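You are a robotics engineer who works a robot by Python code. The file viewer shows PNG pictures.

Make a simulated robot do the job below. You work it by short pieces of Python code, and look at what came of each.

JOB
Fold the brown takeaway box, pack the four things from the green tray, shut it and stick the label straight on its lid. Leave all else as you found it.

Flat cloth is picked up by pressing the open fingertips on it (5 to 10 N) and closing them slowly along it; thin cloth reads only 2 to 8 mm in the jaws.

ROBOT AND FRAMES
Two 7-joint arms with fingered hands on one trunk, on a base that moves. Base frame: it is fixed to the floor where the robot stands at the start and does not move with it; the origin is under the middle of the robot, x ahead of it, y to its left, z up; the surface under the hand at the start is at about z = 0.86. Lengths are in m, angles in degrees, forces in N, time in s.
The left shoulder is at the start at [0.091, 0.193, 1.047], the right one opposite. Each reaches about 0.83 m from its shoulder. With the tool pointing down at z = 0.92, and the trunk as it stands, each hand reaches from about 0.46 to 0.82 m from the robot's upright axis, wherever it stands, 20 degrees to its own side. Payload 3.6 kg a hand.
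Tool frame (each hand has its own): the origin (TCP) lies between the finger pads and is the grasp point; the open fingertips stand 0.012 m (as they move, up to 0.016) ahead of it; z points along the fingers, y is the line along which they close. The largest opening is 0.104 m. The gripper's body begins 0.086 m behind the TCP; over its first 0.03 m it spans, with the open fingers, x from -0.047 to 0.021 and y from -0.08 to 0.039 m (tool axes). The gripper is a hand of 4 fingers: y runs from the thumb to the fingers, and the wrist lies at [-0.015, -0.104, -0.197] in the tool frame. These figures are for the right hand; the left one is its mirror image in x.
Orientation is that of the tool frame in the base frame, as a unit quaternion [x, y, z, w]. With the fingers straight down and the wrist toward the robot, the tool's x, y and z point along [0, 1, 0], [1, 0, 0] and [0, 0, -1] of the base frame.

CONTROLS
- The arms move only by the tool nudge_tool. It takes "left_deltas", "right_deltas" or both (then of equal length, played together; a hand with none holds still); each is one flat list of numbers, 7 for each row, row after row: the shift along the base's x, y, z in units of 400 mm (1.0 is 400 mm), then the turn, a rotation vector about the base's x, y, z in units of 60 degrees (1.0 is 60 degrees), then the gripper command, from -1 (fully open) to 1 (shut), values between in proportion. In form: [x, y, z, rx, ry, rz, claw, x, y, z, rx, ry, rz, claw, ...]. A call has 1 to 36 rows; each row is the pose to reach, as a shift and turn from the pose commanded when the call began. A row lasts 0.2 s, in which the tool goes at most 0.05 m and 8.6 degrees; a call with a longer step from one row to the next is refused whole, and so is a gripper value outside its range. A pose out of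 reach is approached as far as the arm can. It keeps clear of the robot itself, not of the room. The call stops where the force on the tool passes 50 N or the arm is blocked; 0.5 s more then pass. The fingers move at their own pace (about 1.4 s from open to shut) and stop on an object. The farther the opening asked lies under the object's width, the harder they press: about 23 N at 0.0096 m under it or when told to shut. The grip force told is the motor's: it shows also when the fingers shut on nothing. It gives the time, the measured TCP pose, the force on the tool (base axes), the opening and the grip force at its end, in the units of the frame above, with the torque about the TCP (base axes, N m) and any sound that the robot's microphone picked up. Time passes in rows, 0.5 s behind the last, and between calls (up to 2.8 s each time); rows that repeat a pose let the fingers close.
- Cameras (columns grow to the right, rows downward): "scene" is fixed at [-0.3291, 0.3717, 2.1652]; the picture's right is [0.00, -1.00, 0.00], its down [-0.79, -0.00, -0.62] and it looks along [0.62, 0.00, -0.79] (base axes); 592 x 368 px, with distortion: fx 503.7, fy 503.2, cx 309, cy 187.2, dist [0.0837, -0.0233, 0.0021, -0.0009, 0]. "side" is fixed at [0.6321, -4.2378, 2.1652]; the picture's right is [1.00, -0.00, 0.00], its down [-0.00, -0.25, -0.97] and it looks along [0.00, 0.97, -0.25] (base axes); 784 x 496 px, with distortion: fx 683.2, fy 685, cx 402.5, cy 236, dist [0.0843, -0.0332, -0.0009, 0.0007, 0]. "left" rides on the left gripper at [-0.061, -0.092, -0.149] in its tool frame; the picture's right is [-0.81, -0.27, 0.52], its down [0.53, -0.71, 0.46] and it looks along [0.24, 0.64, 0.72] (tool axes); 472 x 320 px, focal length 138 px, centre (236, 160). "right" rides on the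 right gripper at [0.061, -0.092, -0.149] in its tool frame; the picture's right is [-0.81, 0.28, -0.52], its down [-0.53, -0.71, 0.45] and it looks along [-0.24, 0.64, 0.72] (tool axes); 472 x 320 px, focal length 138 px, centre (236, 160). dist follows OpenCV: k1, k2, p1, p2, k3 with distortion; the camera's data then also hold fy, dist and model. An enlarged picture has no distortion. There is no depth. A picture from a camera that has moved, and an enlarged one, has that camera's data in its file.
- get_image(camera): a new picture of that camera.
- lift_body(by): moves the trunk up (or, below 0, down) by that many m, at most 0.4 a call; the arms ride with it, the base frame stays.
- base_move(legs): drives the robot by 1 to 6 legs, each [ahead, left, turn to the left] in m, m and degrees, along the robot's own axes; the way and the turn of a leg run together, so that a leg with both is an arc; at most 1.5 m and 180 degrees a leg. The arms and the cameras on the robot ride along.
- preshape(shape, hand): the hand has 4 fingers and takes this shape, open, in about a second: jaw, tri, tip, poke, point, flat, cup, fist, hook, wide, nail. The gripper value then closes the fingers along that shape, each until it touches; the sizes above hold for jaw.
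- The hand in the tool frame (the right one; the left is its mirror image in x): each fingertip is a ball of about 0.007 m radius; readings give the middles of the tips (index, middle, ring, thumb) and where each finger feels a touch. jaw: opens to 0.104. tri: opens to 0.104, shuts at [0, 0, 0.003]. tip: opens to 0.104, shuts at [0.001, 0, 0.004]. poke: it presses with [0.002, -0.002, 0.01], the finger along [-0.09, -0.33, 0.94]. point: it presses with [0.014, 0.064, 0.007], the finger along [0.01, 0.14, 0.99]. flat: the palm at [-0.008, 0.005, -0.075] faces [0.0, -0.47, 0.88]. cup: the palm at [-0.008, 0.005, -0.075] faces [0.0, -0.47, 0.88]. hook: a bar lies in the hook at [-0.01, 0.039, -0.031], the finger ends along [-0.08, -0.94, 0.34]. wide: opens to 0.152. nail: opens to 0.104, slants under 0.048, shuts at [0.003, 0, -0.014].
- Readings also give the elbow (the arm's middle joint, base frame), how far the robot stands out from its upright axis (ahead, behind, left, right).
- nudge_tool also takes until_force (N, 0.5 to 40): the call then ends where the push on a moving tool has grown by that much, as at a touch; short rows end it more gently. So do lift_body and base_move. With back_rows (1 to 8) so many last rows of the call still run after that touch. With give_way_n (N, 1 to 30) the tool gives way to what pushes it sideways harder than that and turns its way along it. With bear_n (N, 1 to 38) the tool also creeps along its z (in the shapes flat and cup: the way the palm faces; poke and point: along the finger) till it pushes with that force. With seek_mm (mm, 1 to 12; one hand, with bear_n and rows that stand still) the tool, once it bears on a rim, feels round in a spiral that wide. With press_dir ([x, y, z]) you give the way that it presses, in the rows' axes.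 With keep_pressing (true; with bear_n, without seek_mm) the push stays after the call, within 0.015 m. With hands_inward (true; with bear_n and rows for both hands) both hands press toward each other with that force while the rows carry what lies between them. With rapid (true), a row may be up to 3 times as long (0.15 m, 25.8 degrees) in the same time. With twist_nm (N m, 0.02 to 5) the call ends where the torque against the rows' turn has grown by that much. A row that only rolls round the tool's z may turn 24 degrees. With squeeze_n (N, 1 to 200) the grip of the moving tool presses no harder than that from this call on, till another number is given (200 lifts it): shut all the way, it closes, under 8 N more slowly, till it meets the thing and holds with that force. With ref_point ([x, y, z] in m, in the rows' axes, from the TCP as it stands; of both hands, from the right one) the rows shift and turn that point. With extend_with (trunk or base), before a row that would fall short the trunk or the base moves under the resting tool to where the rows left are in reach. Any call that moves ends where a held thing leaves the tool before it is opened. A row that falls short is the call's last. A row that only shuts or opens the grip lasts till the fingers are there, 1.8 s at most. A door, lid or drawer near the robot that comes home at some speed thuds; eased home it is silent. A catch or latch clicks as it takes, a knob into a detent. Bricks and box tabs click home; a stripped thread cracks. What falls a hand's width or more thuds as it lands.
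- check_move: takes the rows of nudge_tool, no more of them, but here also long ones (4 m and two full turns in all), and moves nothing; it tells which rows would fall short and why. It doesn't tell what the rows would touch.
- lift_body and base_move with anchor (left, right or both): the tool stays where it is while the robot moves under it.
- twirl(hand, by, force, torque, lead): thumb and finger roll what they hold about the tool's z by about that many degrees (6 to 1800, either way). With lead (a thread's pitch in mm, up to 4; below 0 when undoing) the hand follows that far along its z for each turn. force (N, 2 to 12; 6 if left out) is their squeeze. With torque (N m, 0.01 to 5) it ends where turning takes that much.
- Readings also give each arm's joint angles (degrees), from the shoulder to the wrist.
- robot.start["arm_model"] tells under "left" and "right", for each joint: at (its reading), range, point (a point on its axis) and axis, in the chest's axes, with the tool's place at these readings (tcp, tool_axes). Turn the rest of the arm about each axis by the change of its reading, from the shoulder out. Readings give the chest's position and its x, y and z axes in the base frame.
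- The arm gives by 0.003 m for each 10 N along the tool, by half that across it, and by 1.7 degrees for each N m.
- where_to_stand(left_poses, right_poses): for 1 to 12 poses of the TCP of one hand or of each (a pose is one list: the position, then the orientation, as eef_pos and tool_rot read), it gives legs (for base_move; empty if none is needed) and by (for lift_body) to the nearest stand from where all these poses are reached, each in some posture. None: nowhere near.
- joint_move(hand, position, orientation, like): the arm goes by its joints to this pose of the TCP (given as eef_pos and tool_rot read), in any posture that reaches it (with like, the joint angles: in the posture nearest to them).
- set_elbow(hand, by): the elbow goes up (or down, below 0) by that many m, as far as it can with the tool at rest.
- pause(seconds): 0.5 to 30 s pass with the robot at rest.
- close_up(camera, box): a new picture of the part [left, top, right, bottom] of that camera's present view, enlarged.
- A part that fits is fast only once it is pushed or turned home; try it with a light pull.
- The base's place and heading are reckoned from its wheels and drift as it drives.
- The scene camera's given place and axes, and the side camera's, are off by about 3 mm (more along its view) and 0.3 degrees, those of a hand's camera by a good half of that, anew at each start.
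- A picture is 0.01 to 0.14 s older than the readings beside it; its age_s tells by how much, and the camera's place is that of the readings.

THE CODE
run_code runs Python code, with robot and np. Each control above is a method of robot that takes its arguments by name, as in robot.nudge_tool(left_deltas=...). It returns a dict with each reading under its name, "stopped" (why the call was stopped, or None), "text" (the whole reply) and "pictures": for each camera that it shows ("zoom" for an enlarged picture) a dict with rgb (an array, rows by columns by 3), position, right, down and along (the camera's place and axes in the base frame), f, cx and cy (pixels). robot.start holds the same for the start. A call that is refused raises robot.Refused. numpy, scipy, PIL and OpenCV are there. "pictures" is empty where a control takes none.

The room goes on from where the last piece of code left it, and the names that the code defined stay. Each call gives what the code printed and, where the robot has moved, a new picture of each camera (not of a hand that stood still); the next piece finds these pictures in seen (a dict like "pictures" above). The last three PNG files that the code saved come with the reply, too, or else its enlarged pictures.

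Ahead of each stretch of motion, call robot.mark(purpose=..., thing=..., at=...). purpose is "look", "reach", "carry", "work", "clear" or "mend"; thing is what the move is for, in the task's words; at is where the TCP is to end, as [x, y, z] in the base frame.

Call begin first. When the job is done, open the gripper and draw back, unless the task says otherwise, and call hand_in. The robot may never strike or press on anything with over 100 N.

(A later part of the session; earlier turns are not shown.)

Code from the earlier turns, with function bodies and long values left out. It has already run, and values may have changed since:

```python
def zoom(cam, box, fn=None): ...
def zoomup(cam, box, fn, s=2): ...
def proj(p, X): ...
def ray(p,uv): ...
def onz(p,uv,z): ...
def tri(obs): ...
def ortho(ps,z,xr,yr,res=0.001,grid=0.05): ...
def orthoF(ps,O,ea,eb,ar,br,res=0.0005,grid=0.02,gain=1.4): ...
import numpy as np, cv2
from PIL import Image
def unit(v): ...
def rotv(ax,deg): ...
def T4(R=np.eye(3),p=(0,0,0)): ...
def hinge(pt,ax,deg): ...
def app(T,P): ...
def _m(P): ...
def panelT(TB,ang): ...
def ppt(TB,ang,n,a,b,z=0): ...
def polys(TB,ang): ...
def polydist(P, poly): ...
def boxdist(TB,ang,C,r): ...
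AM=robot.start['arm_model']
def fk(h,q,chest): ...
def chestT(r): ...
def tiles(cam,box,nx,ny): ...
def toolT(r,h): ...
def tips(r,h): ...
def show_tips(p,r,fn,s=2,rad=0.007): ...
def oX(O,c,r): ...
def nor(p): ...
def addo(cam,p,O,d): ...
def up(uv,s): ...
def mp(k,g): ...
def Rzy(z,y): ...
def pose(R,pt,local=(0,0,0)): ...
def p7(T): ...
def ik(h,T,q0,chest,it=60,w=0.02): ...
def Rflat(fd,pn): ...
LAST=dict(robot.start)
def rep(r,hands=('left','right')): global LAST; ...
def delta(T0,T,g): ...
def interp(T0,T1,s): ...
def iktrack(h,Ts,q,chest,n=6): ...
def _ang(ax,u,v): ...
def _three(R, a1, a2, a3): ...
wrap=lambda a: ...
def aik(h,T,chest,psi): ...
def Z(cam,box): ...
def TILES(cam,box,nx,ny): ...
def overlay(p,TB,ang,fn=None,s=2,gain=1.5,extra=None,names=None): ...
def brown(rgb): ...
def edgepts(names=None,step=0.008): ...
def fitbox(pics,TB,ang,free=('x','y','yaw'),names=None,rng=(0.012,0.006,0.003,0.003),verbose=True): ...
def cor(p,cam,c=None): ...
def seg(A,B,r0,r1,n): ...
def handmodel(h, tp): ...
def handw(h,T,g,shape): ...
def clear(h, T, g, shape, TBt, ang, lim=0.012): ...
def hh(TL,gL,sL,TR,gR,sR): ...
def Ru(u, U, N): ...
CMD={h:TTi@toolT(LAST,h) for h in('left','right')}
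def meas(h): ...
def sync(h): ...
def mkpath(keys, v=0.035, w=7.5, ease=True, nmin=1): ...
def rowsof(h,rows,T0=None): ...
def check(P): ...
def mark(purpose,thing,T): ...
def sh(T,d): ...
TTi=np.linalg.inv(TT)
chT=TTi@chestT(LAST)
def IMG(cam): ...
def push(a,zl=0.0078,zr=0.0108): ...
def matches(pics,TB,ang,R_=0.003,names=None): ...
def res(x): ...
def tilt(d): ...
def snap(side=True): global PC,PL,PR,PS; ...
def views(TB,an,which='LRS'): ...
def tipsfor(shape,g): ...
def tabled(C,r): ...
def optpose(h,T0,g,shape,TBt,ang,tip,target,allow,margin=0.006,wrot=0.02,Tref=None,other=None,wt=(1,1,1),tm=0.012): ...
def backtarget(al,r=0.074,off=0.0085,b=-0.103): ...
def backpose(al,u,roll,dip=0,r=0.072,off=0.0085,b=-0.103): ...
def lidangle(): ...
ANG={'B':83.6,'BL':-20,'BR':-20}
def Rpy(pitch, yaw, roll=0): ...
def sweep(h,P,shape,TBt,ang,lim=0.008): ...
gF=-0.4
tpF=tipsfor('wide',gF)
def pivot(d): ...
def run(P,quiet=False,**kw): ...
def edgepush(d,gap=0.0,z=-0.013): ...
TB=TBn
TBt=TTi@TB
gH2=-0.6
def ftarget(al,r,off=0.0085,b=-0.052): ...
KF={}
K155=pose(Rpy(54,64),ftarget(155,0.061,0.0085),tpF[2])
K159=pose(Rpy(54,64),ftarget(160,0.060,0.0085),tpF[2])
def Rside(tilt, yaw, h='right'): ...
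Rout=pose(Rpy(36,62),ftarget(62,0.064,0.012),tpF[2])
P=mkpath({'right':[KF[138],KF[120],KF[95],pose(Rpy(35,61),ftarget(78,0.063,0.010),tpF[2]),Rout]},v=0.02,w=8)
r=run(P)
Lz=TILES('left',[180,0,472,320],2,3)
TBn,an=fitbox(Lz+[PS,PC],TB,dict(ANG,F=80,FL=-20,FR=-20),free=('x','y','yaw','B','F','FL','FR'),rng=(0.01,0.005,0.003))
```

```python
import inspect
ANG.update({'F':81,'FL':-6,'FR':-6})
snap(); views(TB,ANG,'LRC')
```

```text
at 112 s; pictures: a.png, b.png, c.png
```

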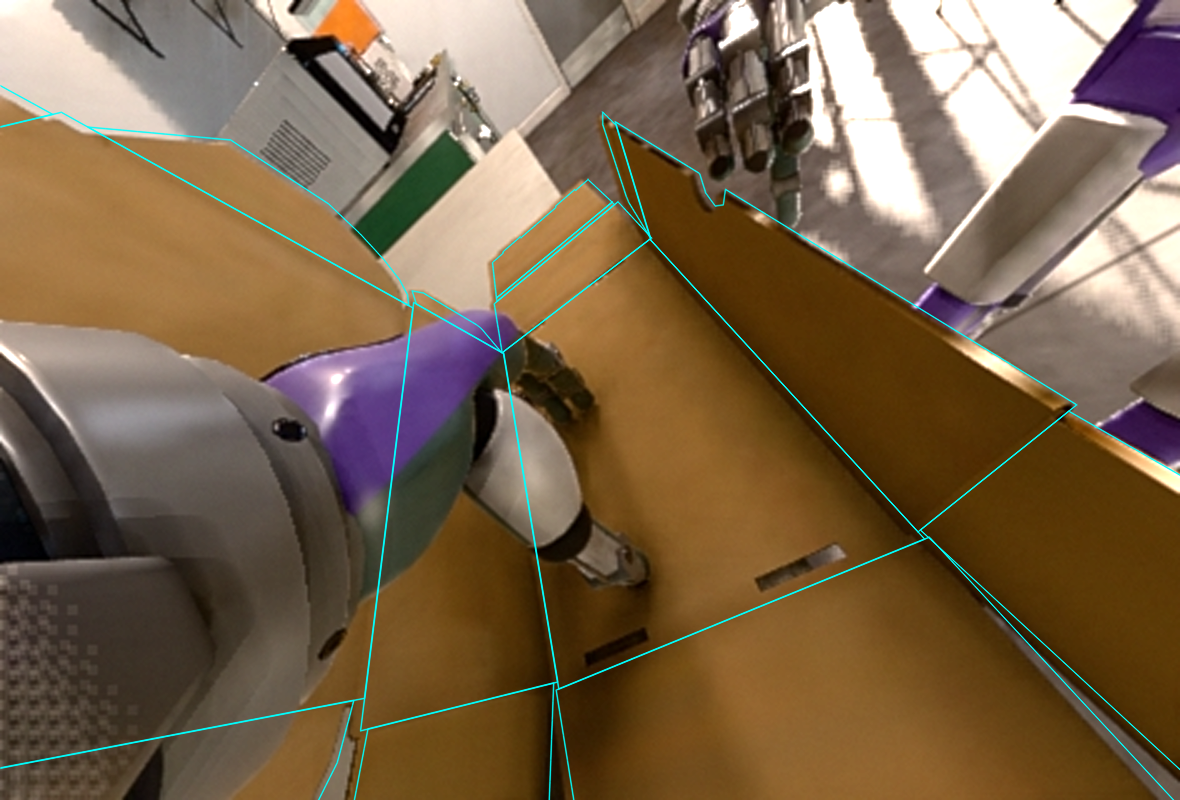

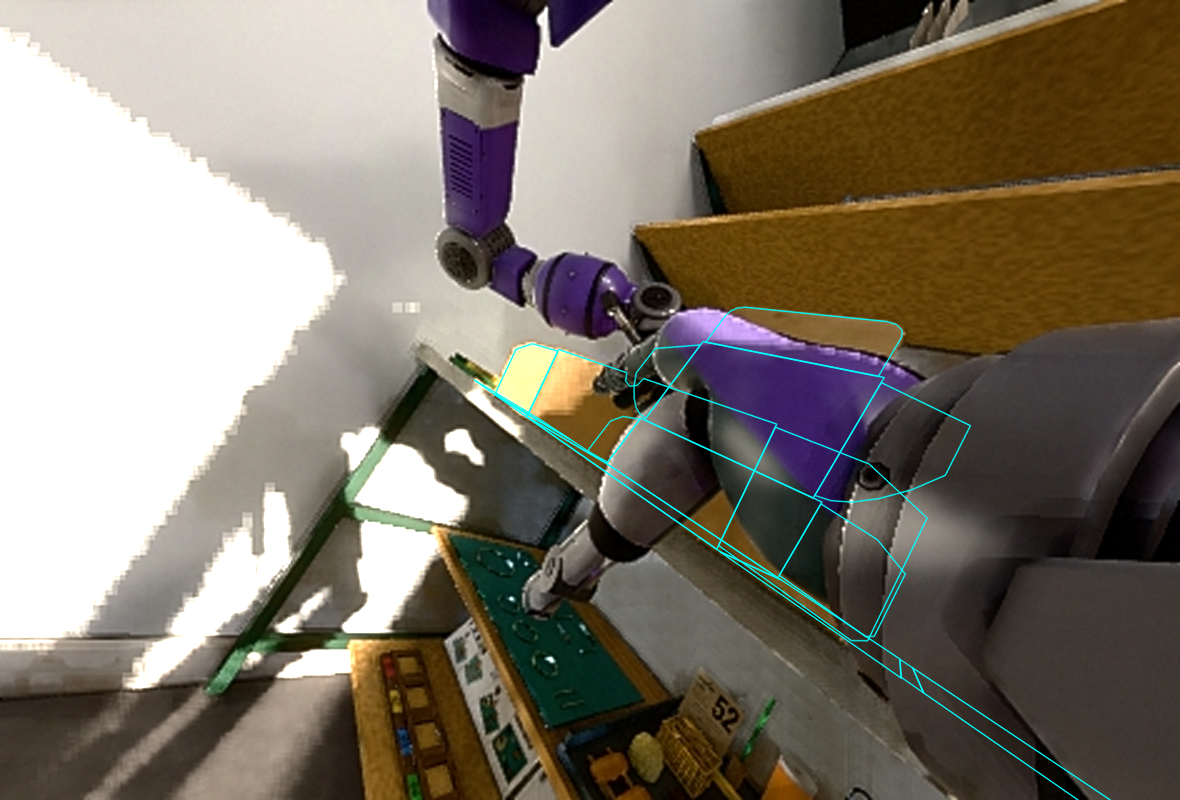

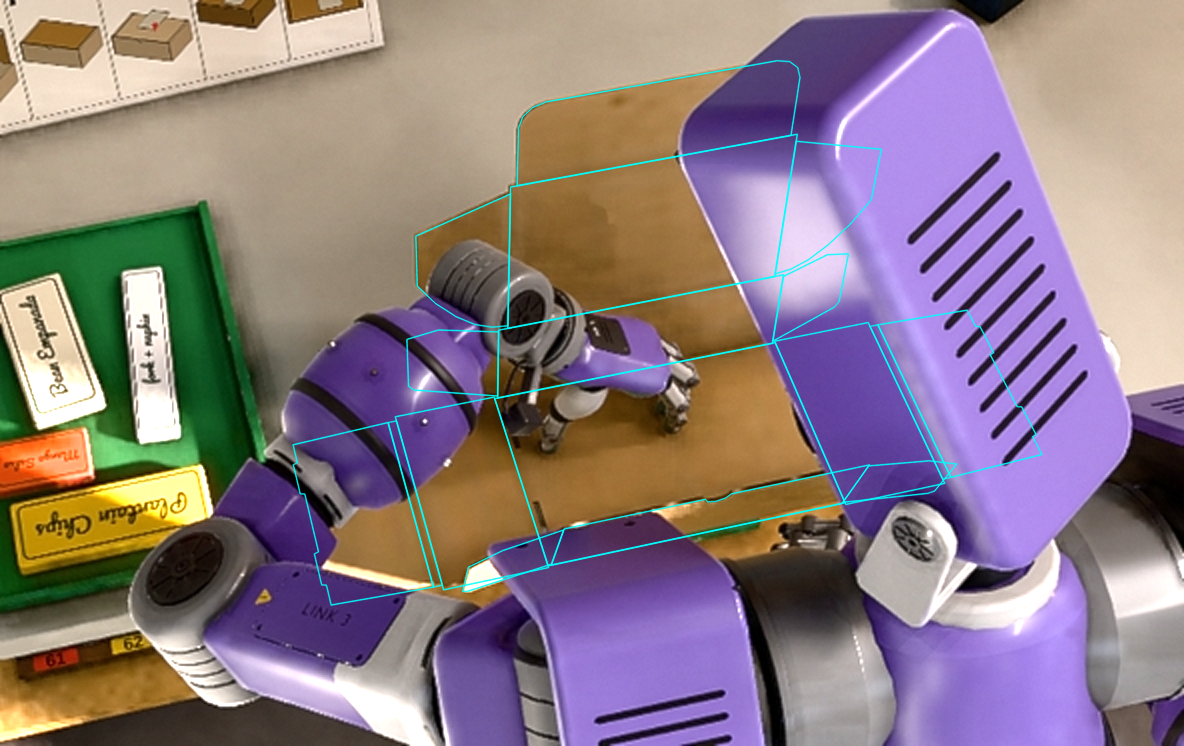

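```python
p=zoomup('scene',[190,110,345,175],'a.png',2)
Image.fromarray(cv2.resize(IMG('scene')['rgb'],None,fx=2,fy=2,interpolation=cv2.INTER_CUBIC)).save('b.png')
overlay(PS,TB,ANG,'c.png',s=1.7)
```

```text
at 112 s; pictures: a.png, b.png, c.png
```

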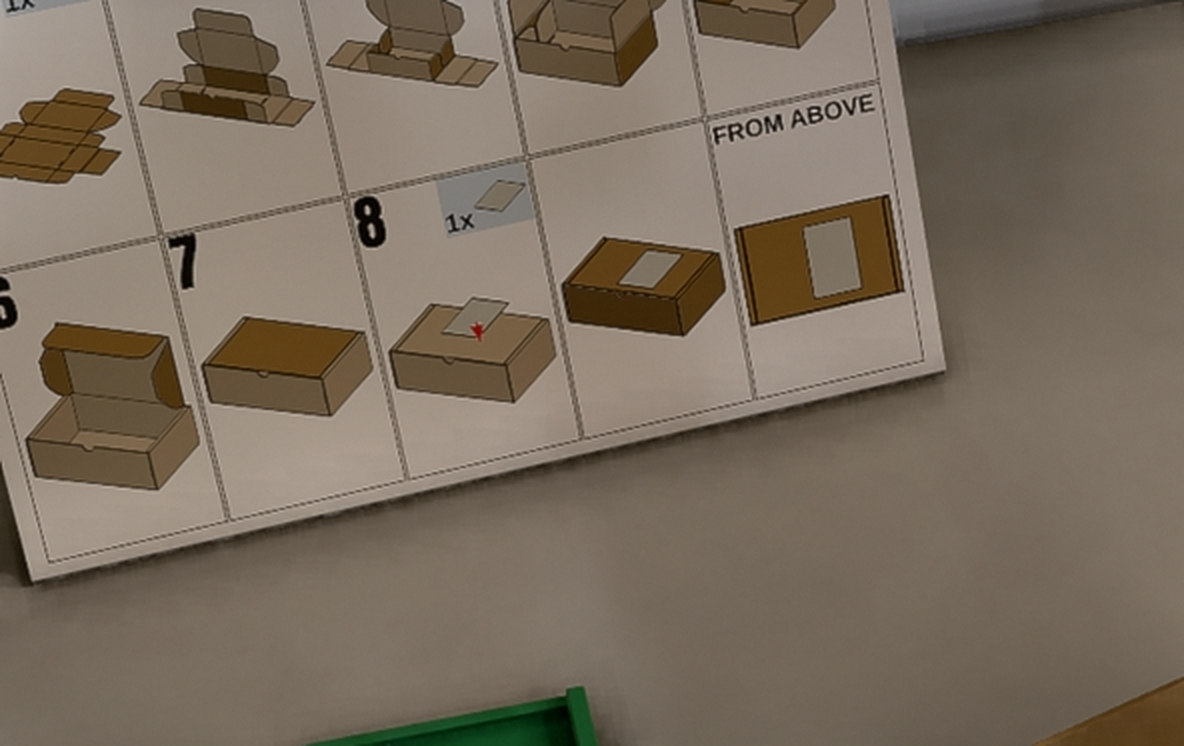

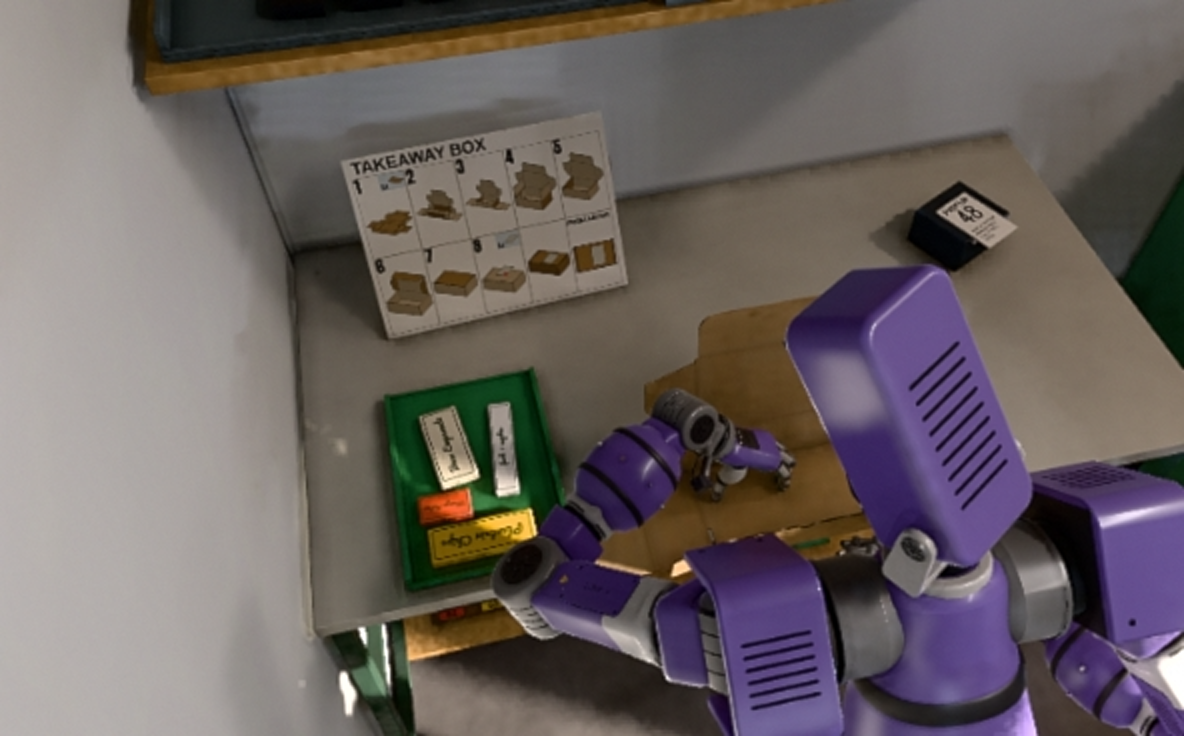

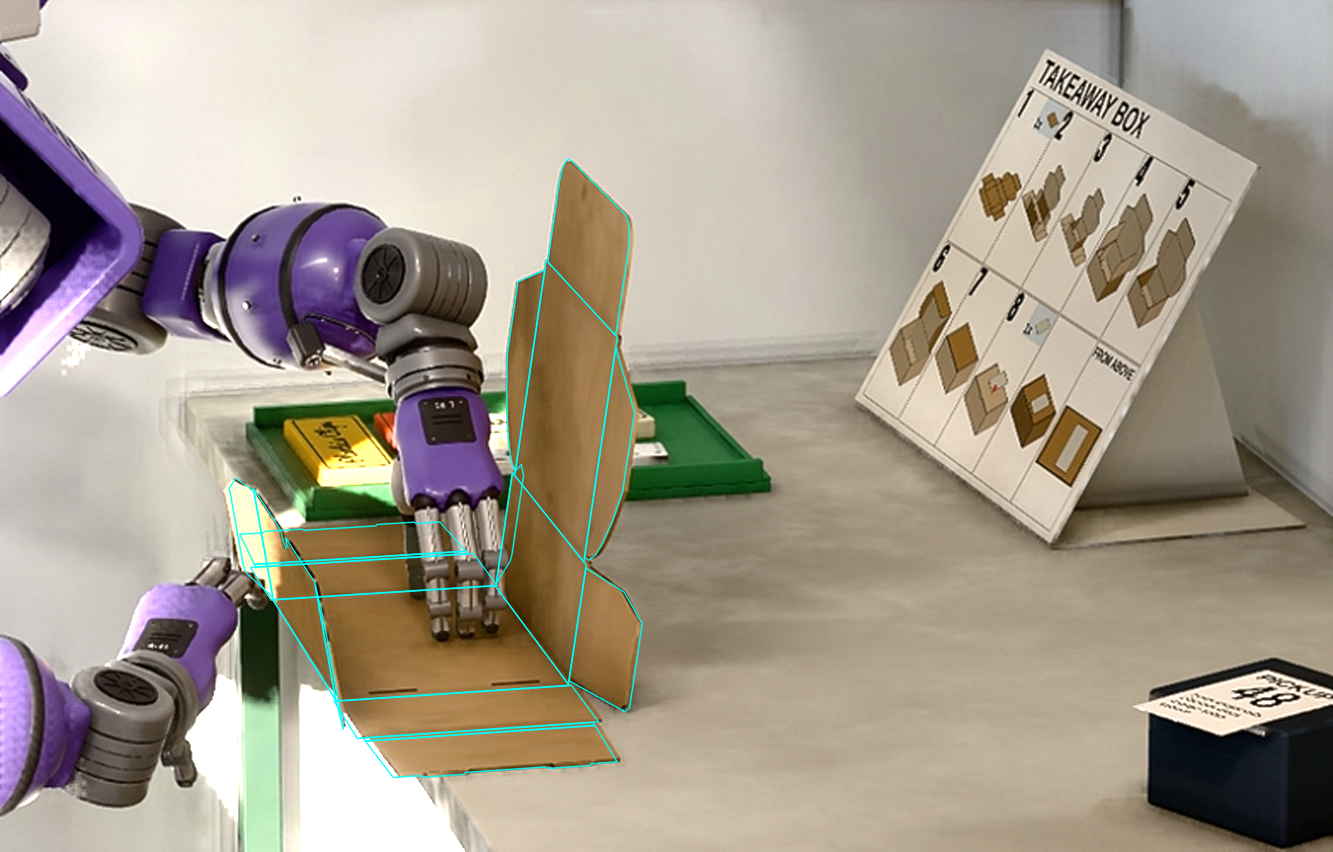

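```python
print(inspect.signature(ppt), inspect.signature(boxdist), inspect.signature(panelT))
def PP(an,n,x,y,z,TBx=None): return app(panelT(TBt if TBx is None else TBx,an)[n],np.array([x,y,z])/1e3)
def tipl(h,shape,g,i): 
    t=tipsfor(shape,g)[i].copy()
    if h=='left': t[0]*=-1
    return t
def gsp(s,shape='wide'): return 1-2*(s-15)/(151.8 if shape=='wide' else 103.5)
def locate(an,n,X,TBx=None): return app(np.linalg.inv(panelT(TBt if TBx is None else TBx,an)[n]),X)*1e3
def earT(h,ear,an,th,r,hc,tilt,yaw,g,shape,gap=0.0):
    s=-1 if h=='right' else 1; f=-1 if ear[0]=='F' else 1; a=dict(an); a[ear]=th
    i=1 if ear[0]=='F' else 3; R=Rside(tilt,yaw,h)
    T=pose(R,PP(a,ear,f*(76.9+hc),s*(117.65+r),-8),tipl(h,shape,g,i))
    idx=[0,1,2] if i==1 else [3]
    L=locate(a,ear,app(T,np.array([tipl(h,shape,g,j) for j in idx])))
    n=panelT(TBt,a)[ear][:3,2]
    return sh(T,-n*((L[:,2].max()+8+gap)/1e3)),a
K=[]
for th,r,yaw,sp in [(-6,58,22,62),(15,57,20,62),(40,54,16,64),(65,51,12,68),(90,48,8,70),(110,46,4,66),(130,45,2,55),(150,44,0,40)]:
    g=gsp(sp); T,a=earT('right','FR',ANG,th,r,40,14,yaw,g,'wide'); K.append((T,g))
    tp=app(T,tipsfor('wide',g))
    print(th,(T[:3,3]*1e3).round(),round(g,2),'thumb/F',locate(a,'F',tp[3]).round(),'tips/ear',locate(a,'FR',tp[:3]).round().tolist(),clear('right',T,g,'wide',TBt,a,0.008))
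q=np.array(LAST['right_joint angles'])
T0=sh(K[0][0],(-0.02,-0.005,0))
for qq,e,pts in iktrack('right',[interp(CMD['right'],T0,0.5),T0]+[k[0] for k in K],q,chT): print(qq.round(),round(e*1e3,1),(pts[3]*1e3).round(),(pts[5]*1e3).round())
print(AM['right']['range'])
```

```text
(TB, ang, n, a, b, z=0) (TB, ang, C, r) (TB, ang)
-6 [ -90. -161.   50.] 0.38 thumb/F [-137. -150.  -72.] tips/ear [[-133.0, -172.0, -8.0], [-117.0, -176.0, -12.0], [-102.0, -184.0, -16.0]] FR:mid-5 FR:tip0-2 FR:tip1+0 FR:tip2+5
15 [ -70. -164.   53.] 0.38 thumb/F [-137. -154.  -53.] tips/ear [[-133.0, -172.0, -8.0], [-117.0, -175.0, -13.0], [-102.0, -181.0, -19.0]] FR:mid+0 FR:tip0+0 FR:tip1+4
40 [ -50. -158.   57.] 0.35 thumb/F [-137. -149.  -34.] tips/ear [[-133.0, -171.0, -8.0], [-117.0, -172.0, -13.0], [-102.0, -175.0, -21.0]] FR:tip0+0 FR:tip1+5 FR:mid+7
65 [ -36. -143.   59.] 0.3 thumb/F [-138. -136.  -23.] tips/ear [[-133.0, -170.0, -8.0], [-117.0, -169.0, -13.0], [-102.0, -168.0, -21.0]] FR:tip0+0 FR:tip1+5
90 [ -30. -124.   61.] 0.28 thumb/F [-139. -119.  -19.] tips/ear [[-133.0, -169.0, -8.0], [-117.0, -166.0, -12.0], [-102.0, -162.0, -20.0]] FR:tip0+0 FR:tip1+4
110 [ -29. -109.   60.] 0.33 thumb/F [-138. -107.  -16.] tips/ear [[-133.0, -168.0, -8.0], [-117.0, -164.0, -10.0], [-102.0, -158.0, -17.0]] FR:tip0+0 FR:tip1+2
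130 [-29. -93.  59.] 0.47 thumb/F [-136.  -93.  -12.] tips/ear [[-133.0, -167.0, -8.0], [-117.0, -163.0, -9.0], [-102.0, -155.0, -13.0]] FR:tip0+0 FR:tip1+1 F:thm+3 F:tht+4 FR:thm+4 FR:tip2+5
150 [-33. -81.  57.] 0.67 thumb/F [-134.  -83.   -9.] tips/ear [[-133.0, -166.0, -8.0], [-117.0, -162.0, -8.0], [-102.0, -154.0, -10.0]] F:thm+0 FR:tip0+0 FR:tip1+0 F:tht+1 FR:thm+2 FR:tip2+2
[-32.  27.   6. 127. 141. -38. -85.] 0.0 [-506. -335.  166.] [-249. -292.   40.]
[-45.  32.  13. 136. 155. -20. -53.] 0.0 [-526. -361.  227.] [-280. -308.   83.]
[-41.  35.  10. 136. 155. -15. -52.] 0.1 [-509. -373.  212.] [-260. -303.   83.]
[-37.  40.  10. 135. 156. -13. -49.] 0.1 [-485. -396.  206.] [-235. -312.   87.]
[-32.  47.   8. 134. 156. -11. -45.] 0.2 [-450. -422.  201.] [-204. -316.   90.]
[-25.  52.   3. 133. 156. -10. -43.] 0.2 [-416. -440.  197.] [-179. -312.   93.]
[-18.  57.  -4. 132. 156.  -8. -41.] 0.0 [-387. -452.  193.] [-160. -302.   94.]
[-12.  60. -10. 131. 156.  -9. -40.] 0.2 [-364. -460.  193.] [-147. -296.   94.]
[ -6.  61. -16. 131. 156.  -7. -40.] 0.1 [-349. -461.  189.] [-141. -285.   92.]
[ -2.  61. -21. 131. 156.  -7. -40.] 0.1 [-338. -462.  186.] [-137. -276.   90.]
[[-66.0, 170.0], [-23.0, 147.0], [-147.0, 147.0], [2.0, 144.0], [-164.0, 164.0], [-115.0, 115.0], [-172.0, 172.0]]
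at 112 s; pictures: none, as the robot has not moved
```

```python
KF=K
A2=dict(ANG); A2['FR']=85
KB=[]
for th,r,yaw,sp in [(-20,58,-26,40),(5,57,-22,42),(35,54,-14,52),(65,51,-6,66),(90,48,0,70),(110,46,2,66),(130,45,2,55),(150,44,2,40)]:
    g=gsp(sp); T,a=earT('right','BR',A2,th,r,48,12,yaw,g,'wide'); KB.append((T,g))
    tp=app(T,tipsfor('wide',g))
    print(th,(T[:3,3]*1e3).round(),round(g,2),'thumb/ear',locate(a,'BR',tp[3]).round(),'tips/B',locate(a,'B',tp[:3]).round().tolist(),clear('right',T,g,'wide',TBt,a,0.008))
for nm,T in [('now',CMD['right']),('F0',KF[0][0]),('F90',KF[4][0]),('F150',KF[-1][0]),('B0',KB[0][0]),('B90',KB[4][0]),('B150',KB[-1][0])]:
    print(nm)
    for psi in (0,20,40,60,80):
        print('   ',psi,[s.round().astype(int).tolist() for s in aik('right',T,chT,psi)])
```

```text
-20 [ 172. -160.   45.] 0.67 thumb/ear [ 125. -176.   -8.] tips/B [[136.0, -150.0, -61.0], [119.0, -152.0, -65.0], [104.0, -159.0, -70.0]] BR:thm-3 BR:tht-2
5 [ 149. -167.   49.] 0.64 thumb/ear [ 125. -175.   -8.] tips/B [[136.0, -157.0, -40.0], [120.0, -160.0, -43.0], [105.0, -167.0, -49.0]] BR:tht+0 BR:thm+3
35 [ 128. -160.   53.] 0.51 thumb/ear [ 125. -172.   -8.] tips/B [[138.0, -151.0, -24.0], [121.0, -154.0, -27.0], [106.0, -161.0, -31.0]] BR:tht+0
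65 [ 116. -144.   56.] 0.33 thumb/ear [ 125. -169.   -8.] tips/B [[140.0, -136.0, -21.0], [124.0, -139.0, -24.0], [108.0, -147.0, -27.0]] BR:tht+0
90 [ 113. -126.   57.] 0.28 thumb/ear [ 125. -166.   -8.] tips/B [[141.0, -122.0, -20.0], [124.0, -125.0, -23.0], [109.0, -133.0, -25.0]] BR:tht+0
110 [ 113. -111.   57.] 0.33 thumb/ear [ 125. -164.   -8.] tips/B [[140.0, -109.0, -19.0], [124.0, -112.0, -21.0], [108.0, -119.0, -23.0]] BR:tht+0
130 [114. -96.  55.] 0.47 thumb/ear [ 125. -163.   -8.] tips/B [[139.0, -94.0, -14.0], [122.0, -97.0, -16.0], [106.0, -104.0, -19.0]] BR:tht+0 B:tip0+6
150 [117. -84.  54.] 0.67 thumb/ear [ 125. -162.   -8.] tips/B [[137.0, -82.0, -10.0], [120.0, -86.0, -12.0], [104.0, -93.0, -14.0]] BR:tht+0 B:tip0+2 B:tip1+4 B:tip2+6
now
    0 []
    20 [[-15, -10, 21, 126, 98, -86, -95], [-15, -10, 21, 126, -82, 86, 85]]
    40 [[-20, 6, 11, 126, 107, -68, -99], [-20, 6, 11, 126, -73, 68, 81]]
    60 [[-22, 23, 1, 126, 119, -51, -107], [-22, 23, 1, 126, -61, 51, 73]]
    80 [[-20, 41, -10, 126, 139, -37, -124], [-20, 41, -10, 126, -41, 37, 56]]
F0
    0 []
    20 []
    40 [[-19, -17, 37, 136, 93, -69, -3]]
    60 [[-29, -2, 27, 136, 100, -50, -6]]
    80 [[-36, 15, 19, 136, 112, -32, -13], [-36, 15, 19, 136, -68, 32, 167]]
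F90
    0 [[3, -17, 37, 132, 78, -88, 7]]
    20 [[-6, -2, 26, 132, 84, -69, 10], [-6, -2, 26, 132, -96, 69, -170]]
    40 [[-12, 14, 17, 132, 90, -51, 11], [-12, 14, 17, 132, -90, 51, -169]]
    60 [[-17, 31, 9, 132, 99, -32, 8], [-17, 31, 9, 132, -81, 32, -172]]
    80 [[-18, 49, 1, 132, 121, -14, -8], [-18, 49, 1, 132, -59, 14, 172]]
F150
    0 [[1, -12, 26, 131, 77, -84, 7]]
    20 [[-5, 4, 15, 131, 83, -66, 10], [-5, 4, 15, 131, -97, 66, -170]]
    40 [[-9, 21, 7, 131, 89, -47, 12], [-9, 21, 7, 131, -91, 47, -168]]
    60 [[-9, 39, -3, 131, 98, -28, 10], [-9, 39, -3, 131, -82, 28, -170]]
    80 [[-5, 56, -15, 131, 124, -11, -10], [-5, 56, -15, 131, -56, 11, 170]]
B0
    0 [[58, 12, 18, 56, 80, -101, -9], [58, 12, 18, 56, -100, 101, 171]]
    20 [[56, 21, 1, 56, 98, -91, -9], [56, 21, 1, 56, -82, 91, 171]]
    40 [[57, 30, -17, 56, 116, -82, -11], [57, 30, -17, 56, -64, 82, 169]]
    60 [[62, 38, -38, 56, 134, -74, -17], [62, 38, -38, 56, -46, 74, 163]]
    80 [[72, 44, -62, 56, 154, -68, -25], [72, 44, -62, 56, -26, 68, 155]]
B90
    0 [[27, 1, 23, 105, 77, -79, 12], [27, 1, 23, 105, -103, 80, -168]]
    20 [[22, 15, 11, 105, 87, -63, 14], [22, 15, 11, 105, -93, 63, -166]]
    40 [[21, 30, -2, 105, 100, -47, 13], [21, 30, -2, 105, -80, 47, -167]]
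    60 [[24, 45, -17, 105, 117, -31, 5]]
    80 [[36, 59, -39, 105, 154, -20, -23], [36, 59, -39, 105, -26, 20, 157]]
B150
    0 [[23, 0, 15, 108, 73, -70, 14], [23, 0, 15, 108, -107, 70, -166]]
    20 [[21, 15, 3, 108, 82, -54, 18], [21, 15, 3, 108, -98, 54, -162]]
    40 [[22, 30, -10, 108, 93, -37, 19], [22, 30, -10, 108, -87, 37, -161]]
    60 [[28, 45, -27, 108, 110, -21, 12], [28, 45, -27, 108, -70, 21, -168]]
    80 [[44, 57, -52, 108, -9, 9, 141]]
at 112 s; pictures: none, as the robot has not moved
```

```python
KF=[]
for th,r,yaw,sp in [(-6,58,25,60),(15,57,22,60),(40,54,17,63),(65,51,12,68),(90,48,8,70),(110,46,4,66),(130,45,2,55),(149,44,0,41)]:
    g=gsp(sp); T,a=earT('right','FR',ANG,th,r,39,13,yaw,g,'wide'); KF.append((T,g))
Tpre=sh(KF[0][0],(-0.013,0,0))
P=mkpath({'right':[(Tpre,KF[0][1])]},v=0.03,w=8)
sweep('right',P,'wide',TBt,ANG,0.012); check(P)
mark('reach','right front ear of the box',Tpre)
r=run(P); snap(); views(TB,ANG,'LRS')
```

```text
row 2 F:mid+12
  row 3 F:mid+8 FR:mid+9 F:tip2+10
  row 4 FR:mid+5 F:tip2+8 FR:prox+8 FR:tip2+8 F:mid+9
  row 5 FR:mid+3 FR:prox+5 FR:tip2+6 F:tip2+10
  row 6 FR:mid+2 FR:prox+4 FR:tip2+6 FR:tip1+11
  row 7 FR:mid+3 FR:prox+4 FR:tip2+6 FR:tip1+10
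  row 8 FR:mid+5 FR:prox+5 FR:tip2+8 FR:tip1+10
  row 9 FR:mid+5 FR:prox+7 FR:tip1+10 FR:tip2+11
  row 10 FR:mid+6 FR:tip1+11 FR:tip0+12
  row 11 FR:mid+8 FR:tip0+11
  row 12 FR:mid+8 FR:tip0+11
13 rows: ['every row is in reach']
t 114.9 stopped: None
right T-pos [-100.3 -159.3   50.1] F [ 0.  -0.2  0. ] w 0.0424 gf 0.1 q [-41.8, 25.2, 12.1, 136.5, 139.4, -19.3, -40.0] elb [-535. -329.  204.]
  | left_touch: [-, [0.0086, 0.0475, 0.0115], -, [-0.004, -0.0572, 0.0101]]
  | right joints allow a turn about the tool's z of: [20.0, -190.0]
  err right [1.4 0.7 1. ] [-0.2 -0.1  0.4]
at 115 s; pictures: scene, right, side, a.png, b.png, c.png
```

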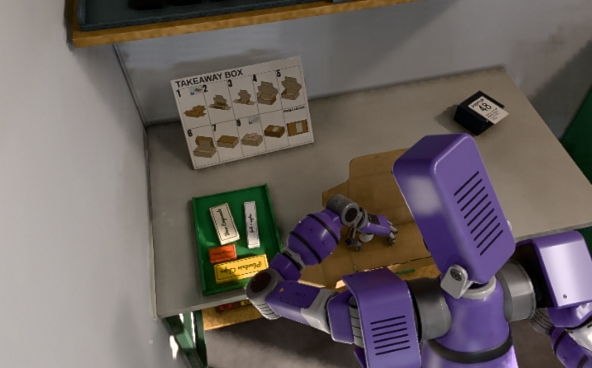

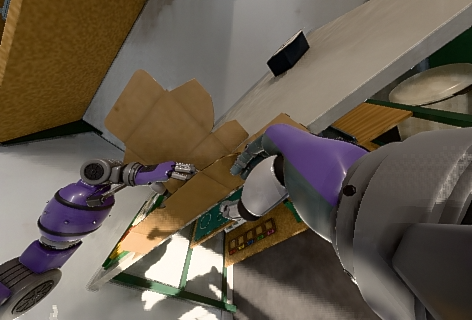

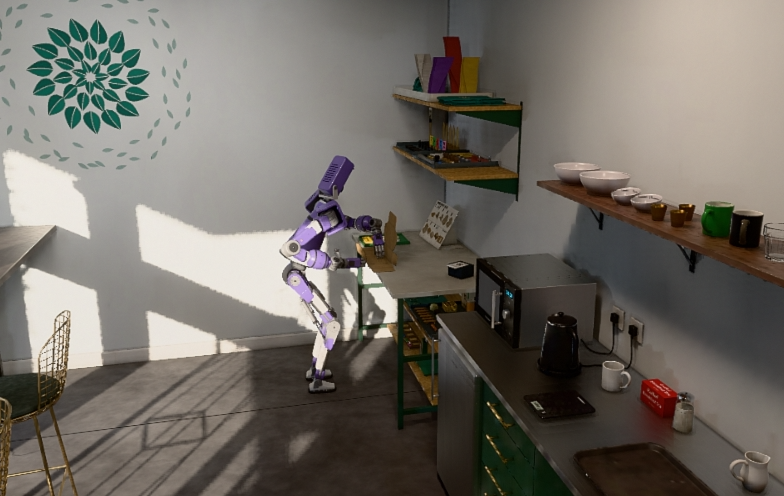

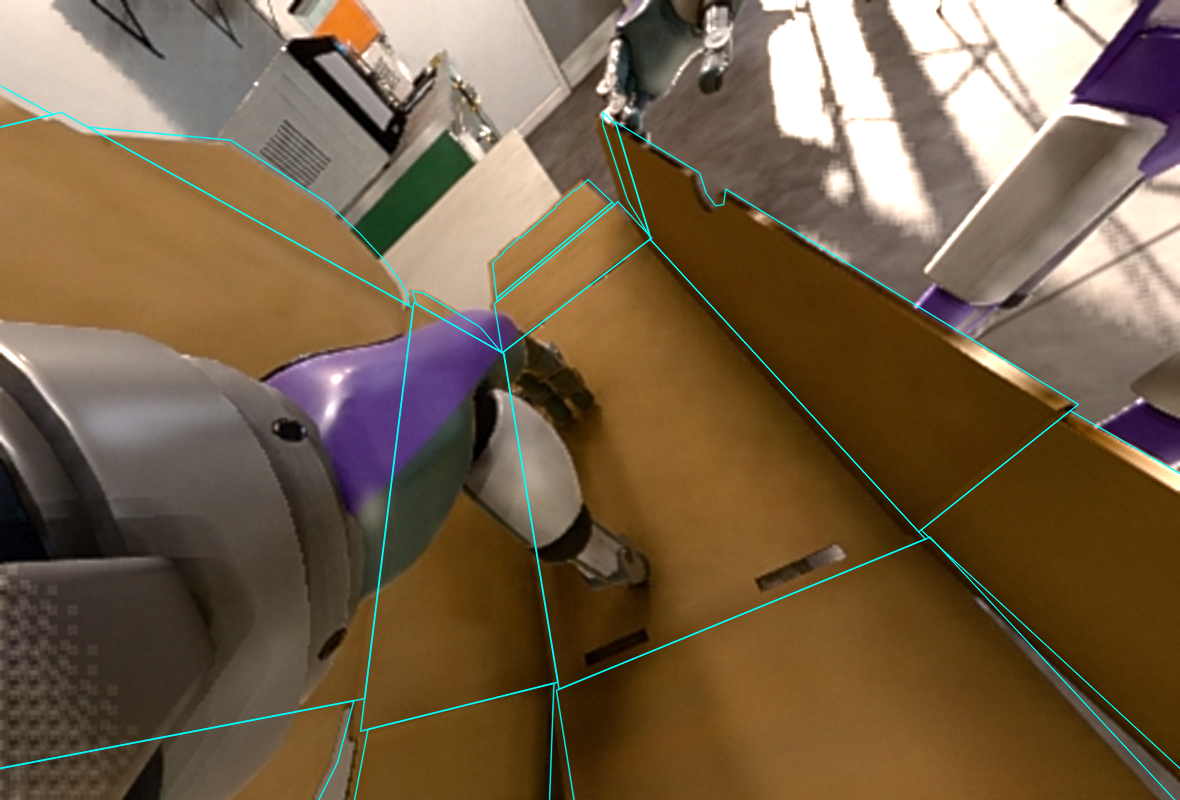

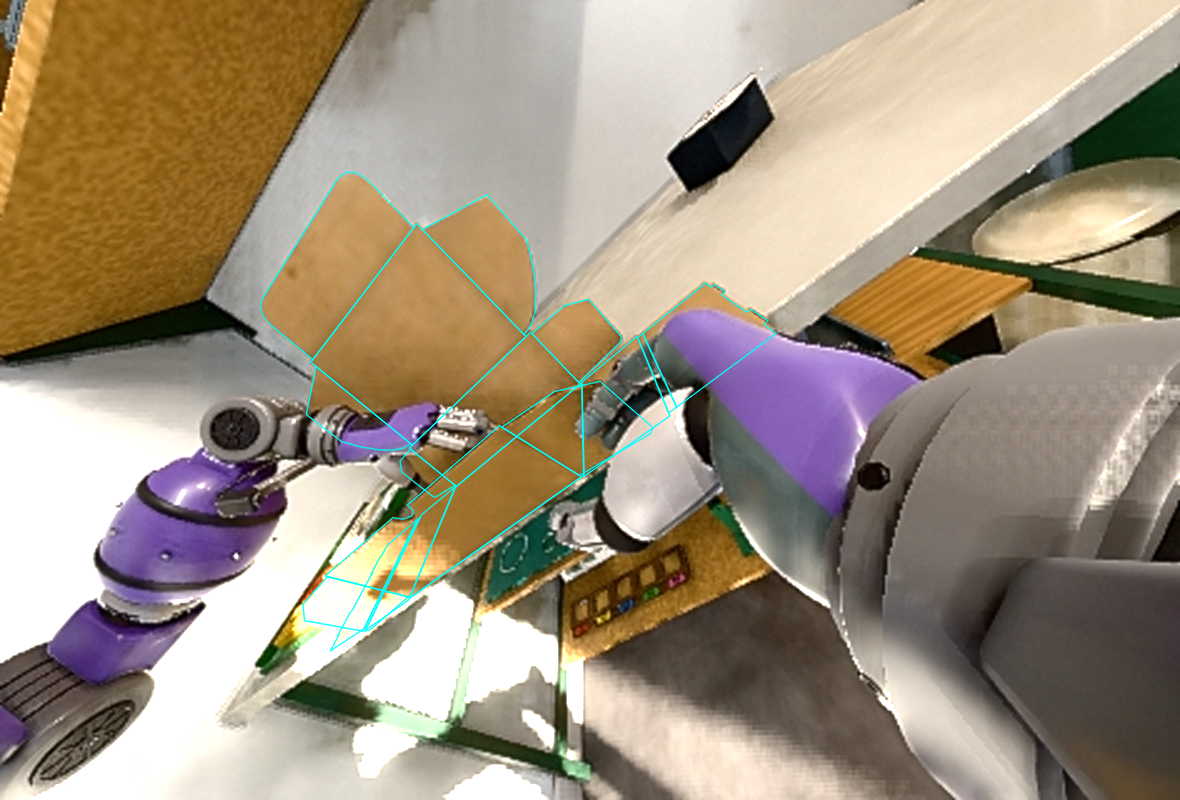

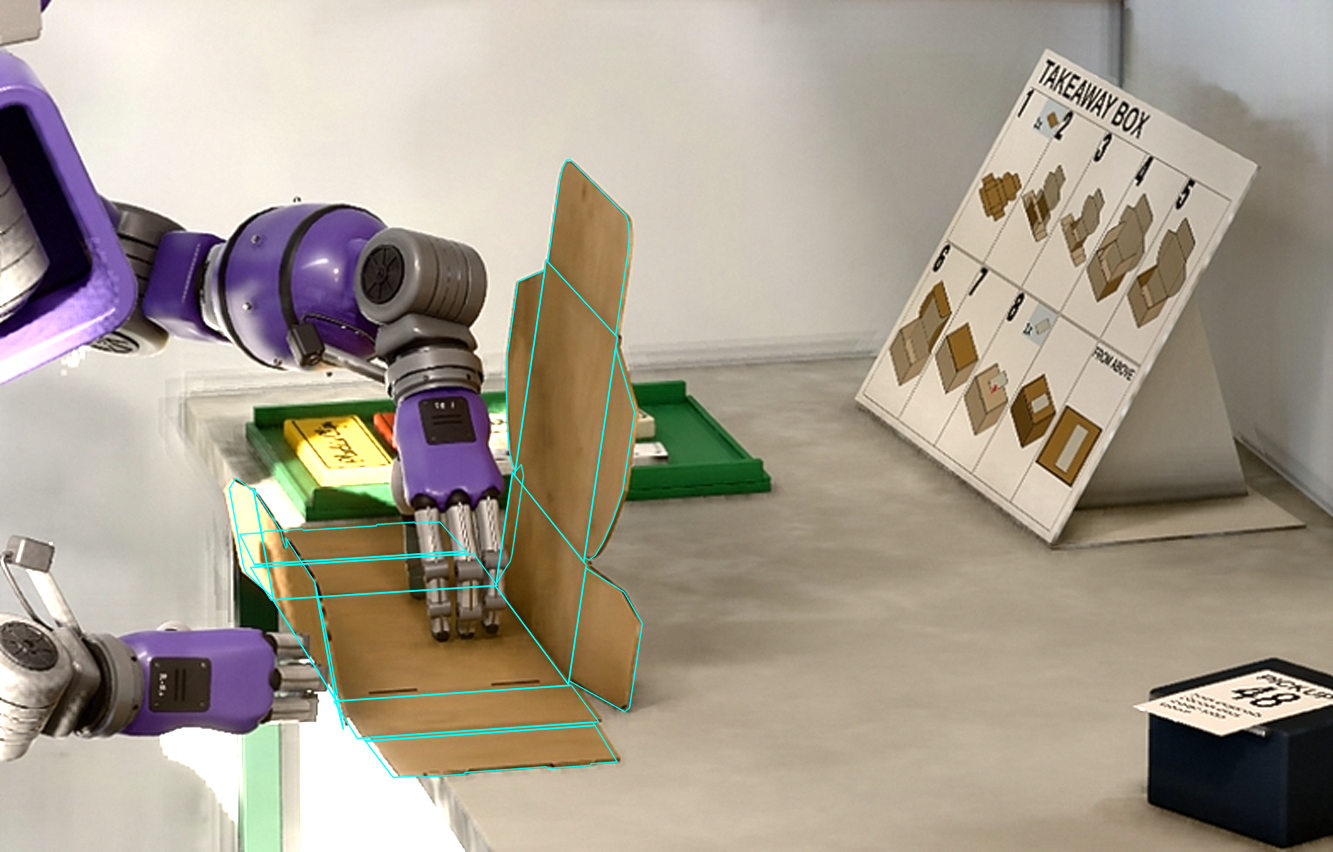

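```python
P=mkpath({'right':KF},v=0.014,w=6)
check(P)
mark('work','fold the right front ear inward',KF[-1][0])
r=run(P); snap()
print(r['right_touch'], r['right_fingertips'])
A=dict(ANG); A['FR']=149
views(TB,A,'LRS')
```

```text
11 rows: ['every row is in reach']
t 117.6 stopped: None
right T-pos [-30.4 -81.6  54.2] F [-0.6 -1.  -0.8] w 0.0376 gf 6.5 q [-3.6, 56.1, -17.1, 129.4, 133.0, -11.1, -18.8] elb [-354. -446.  168.]
  | left_touch: [[-0.0094, 0.0523, 0.011], [0.0083, 0.0485, 0.0112], -, [-0.0039, -0.0564, 0.0098]]
  | right_touch: [[0.0061, 0.0193, 0.0083], [-0.0144, 0.0216, 0.0105], -, [0.0017, -0.0163, 0.0028]]
  | right joints allow a turn about the tool's z of: [20.0, -190.0]
  err right [ 2.3  0.2 -2. ] [-0.  -0.3  0.2]
[[0.0061, 0.0193, 0.0083], [-0.0144, 0.0216, 0.0105], None, [0.0017, -0.0163, 0.0028]] [[0.0057, 0.0244, 0.0025], [-0.0105, 0.0249, 0.0035], [-0.0286, 0.0225, -0.0004], [0.0001, -0.0239, 0.0022]]
at 119 s; pictures: scene, right, side, a.png, b.png, c.png
```

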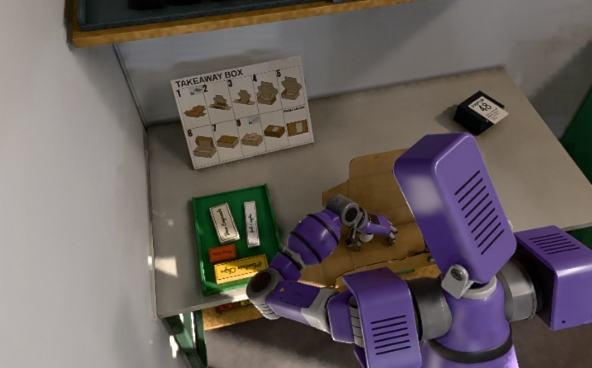

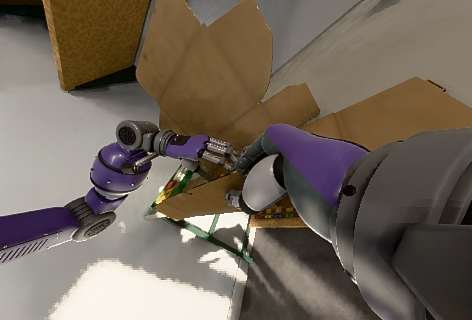

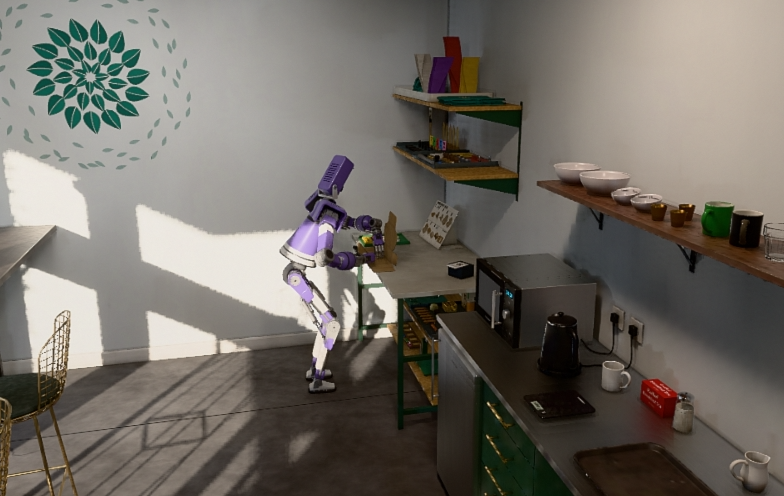

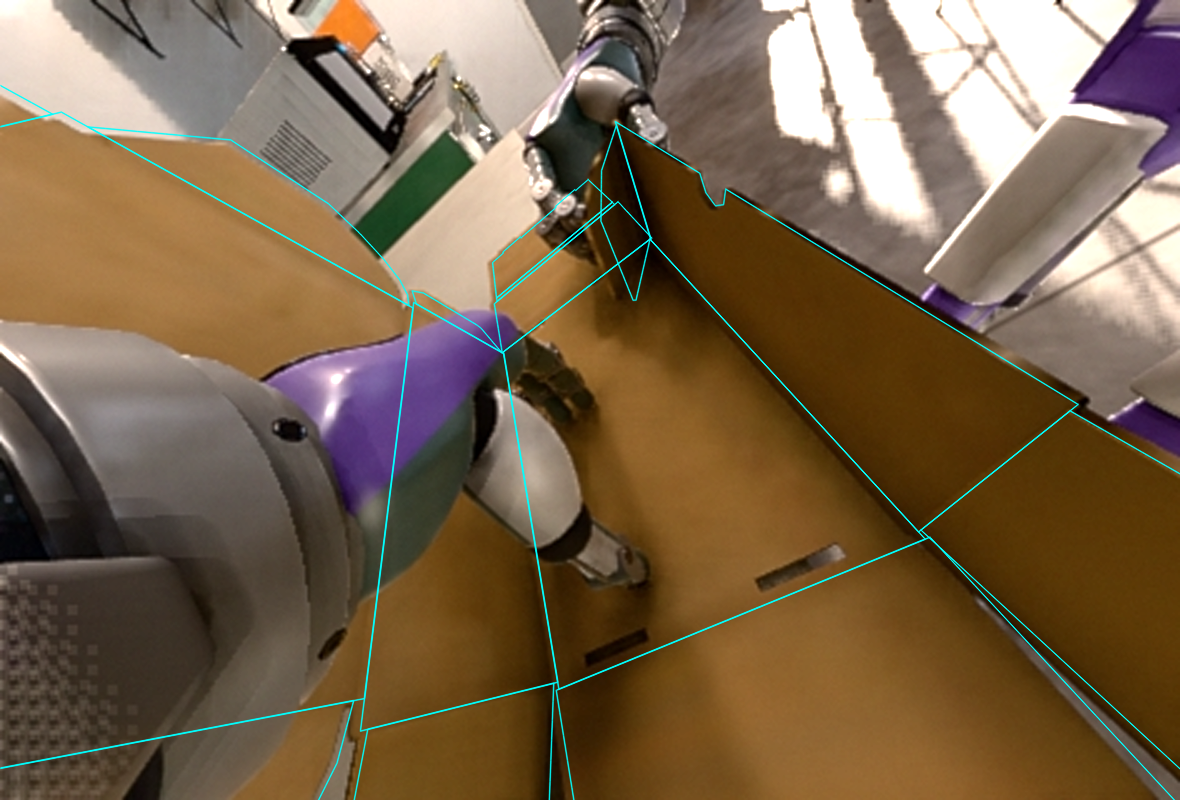

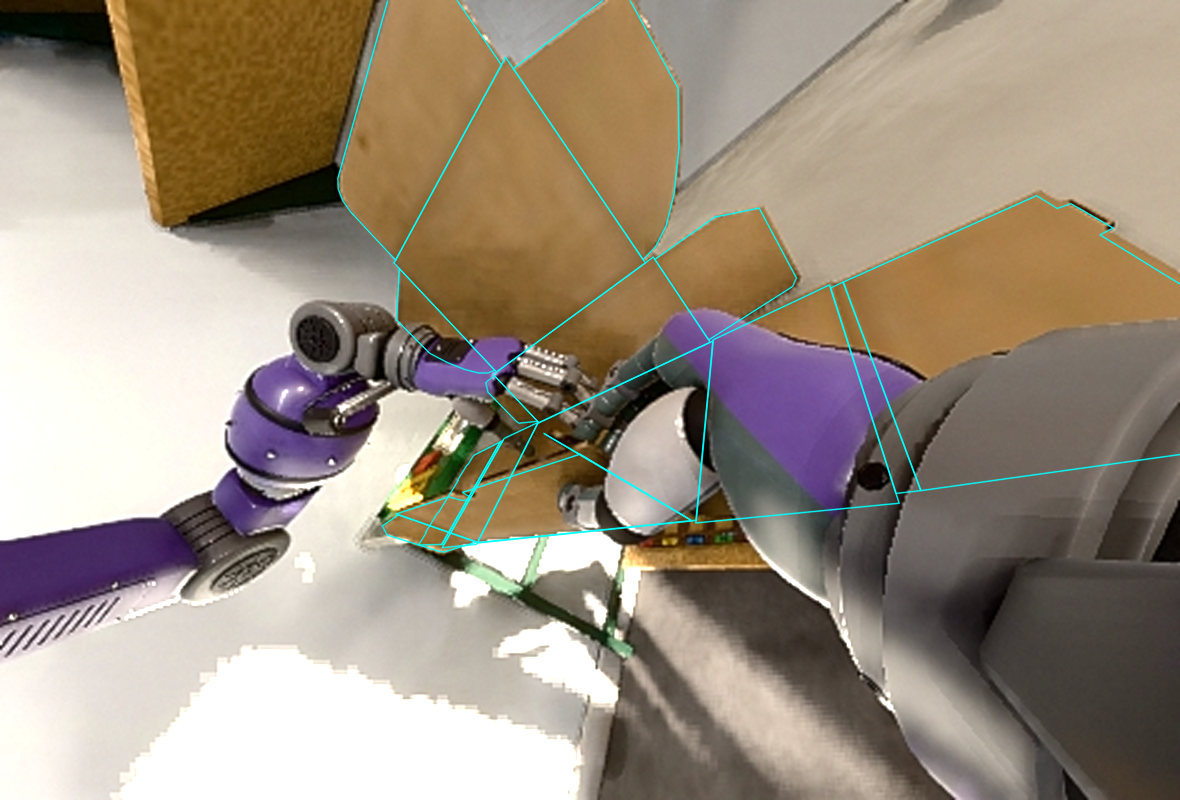

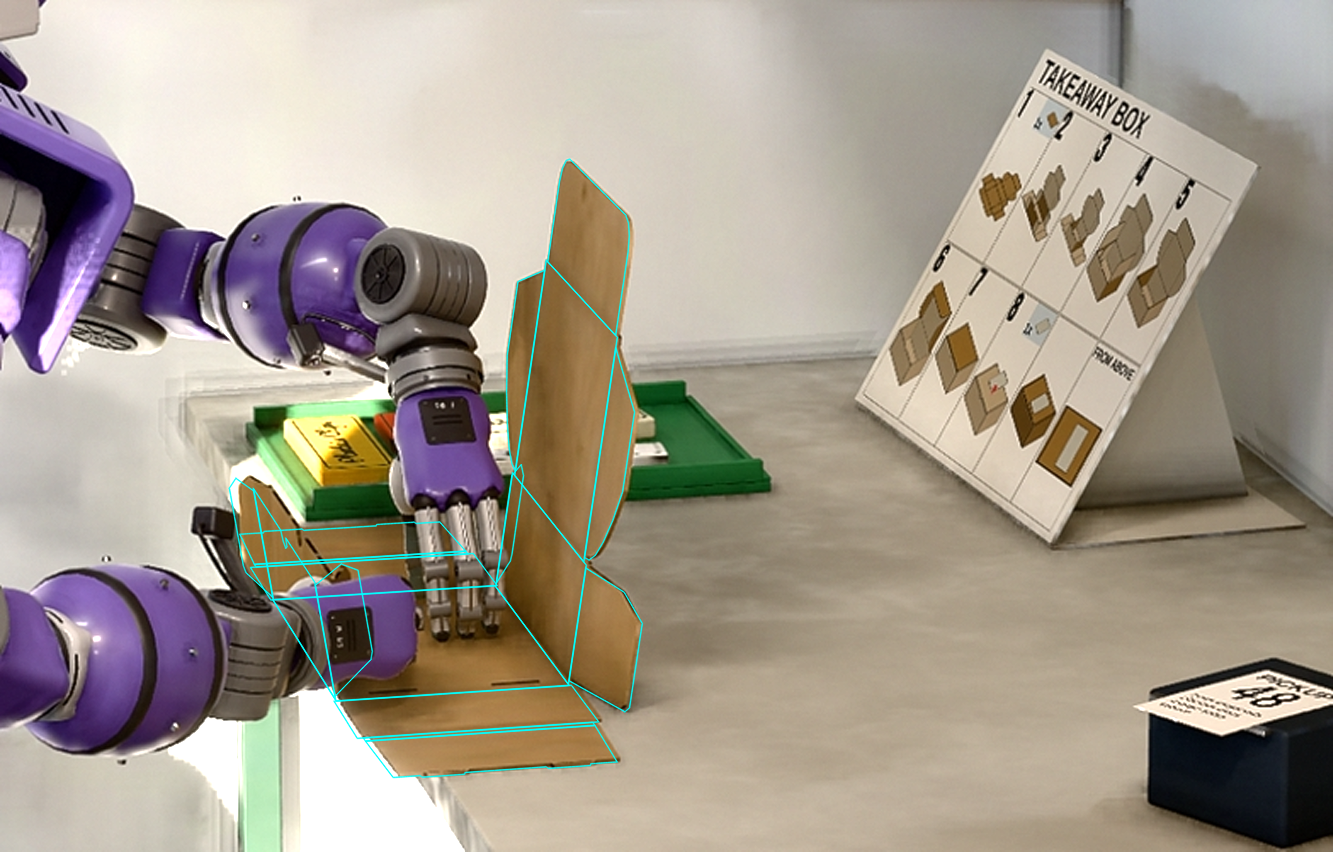

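```python
ZL=Z('left',[190,35,310,135])
A=dict(ANG); A['F']=84; A['FR']=142
overlay(ZL,TB,A,'a.png',s=2,gain=2.2,names=['F','FR','base'])
Image.fromarray(np.clip(cv2.resize(ZL['rgb'],None,fx=2,fy=2,interpolation=cv2.INTER_CUBIC)*2.5,0,255).astype(np.uint8)).save('b.png')
tp=app(TTi,tips(r,'right')); print(locate(A,'F',tp[3]).round(1),locate(A,'FR',tp[:3]).round(1))
tc=app(meas('right'),np.array([x for x in r['right_touch'] if x is not None])); print(locate(A,'F',tc).round(1),locate(A,'FR',tc).round(1))
```

```text
[-131.3  -85.4  -12.9] [[-131.8 -166.6   -7. ]
 [-115.9 -163.8   -7.8]
 [ -99.4 -155.2   -9.5]]
[[-131.4  -77.7   30.4]
 [-110.8  -80.2   30.7]
 [-131.9  -84.4   -5.2]] [[-131.4 -167.9    0.6]
 [-110.8 -166.1   -1.1]
 [-131.9 -140.6   24.6]]
at 119 s; pictures: a.png, b.png
```

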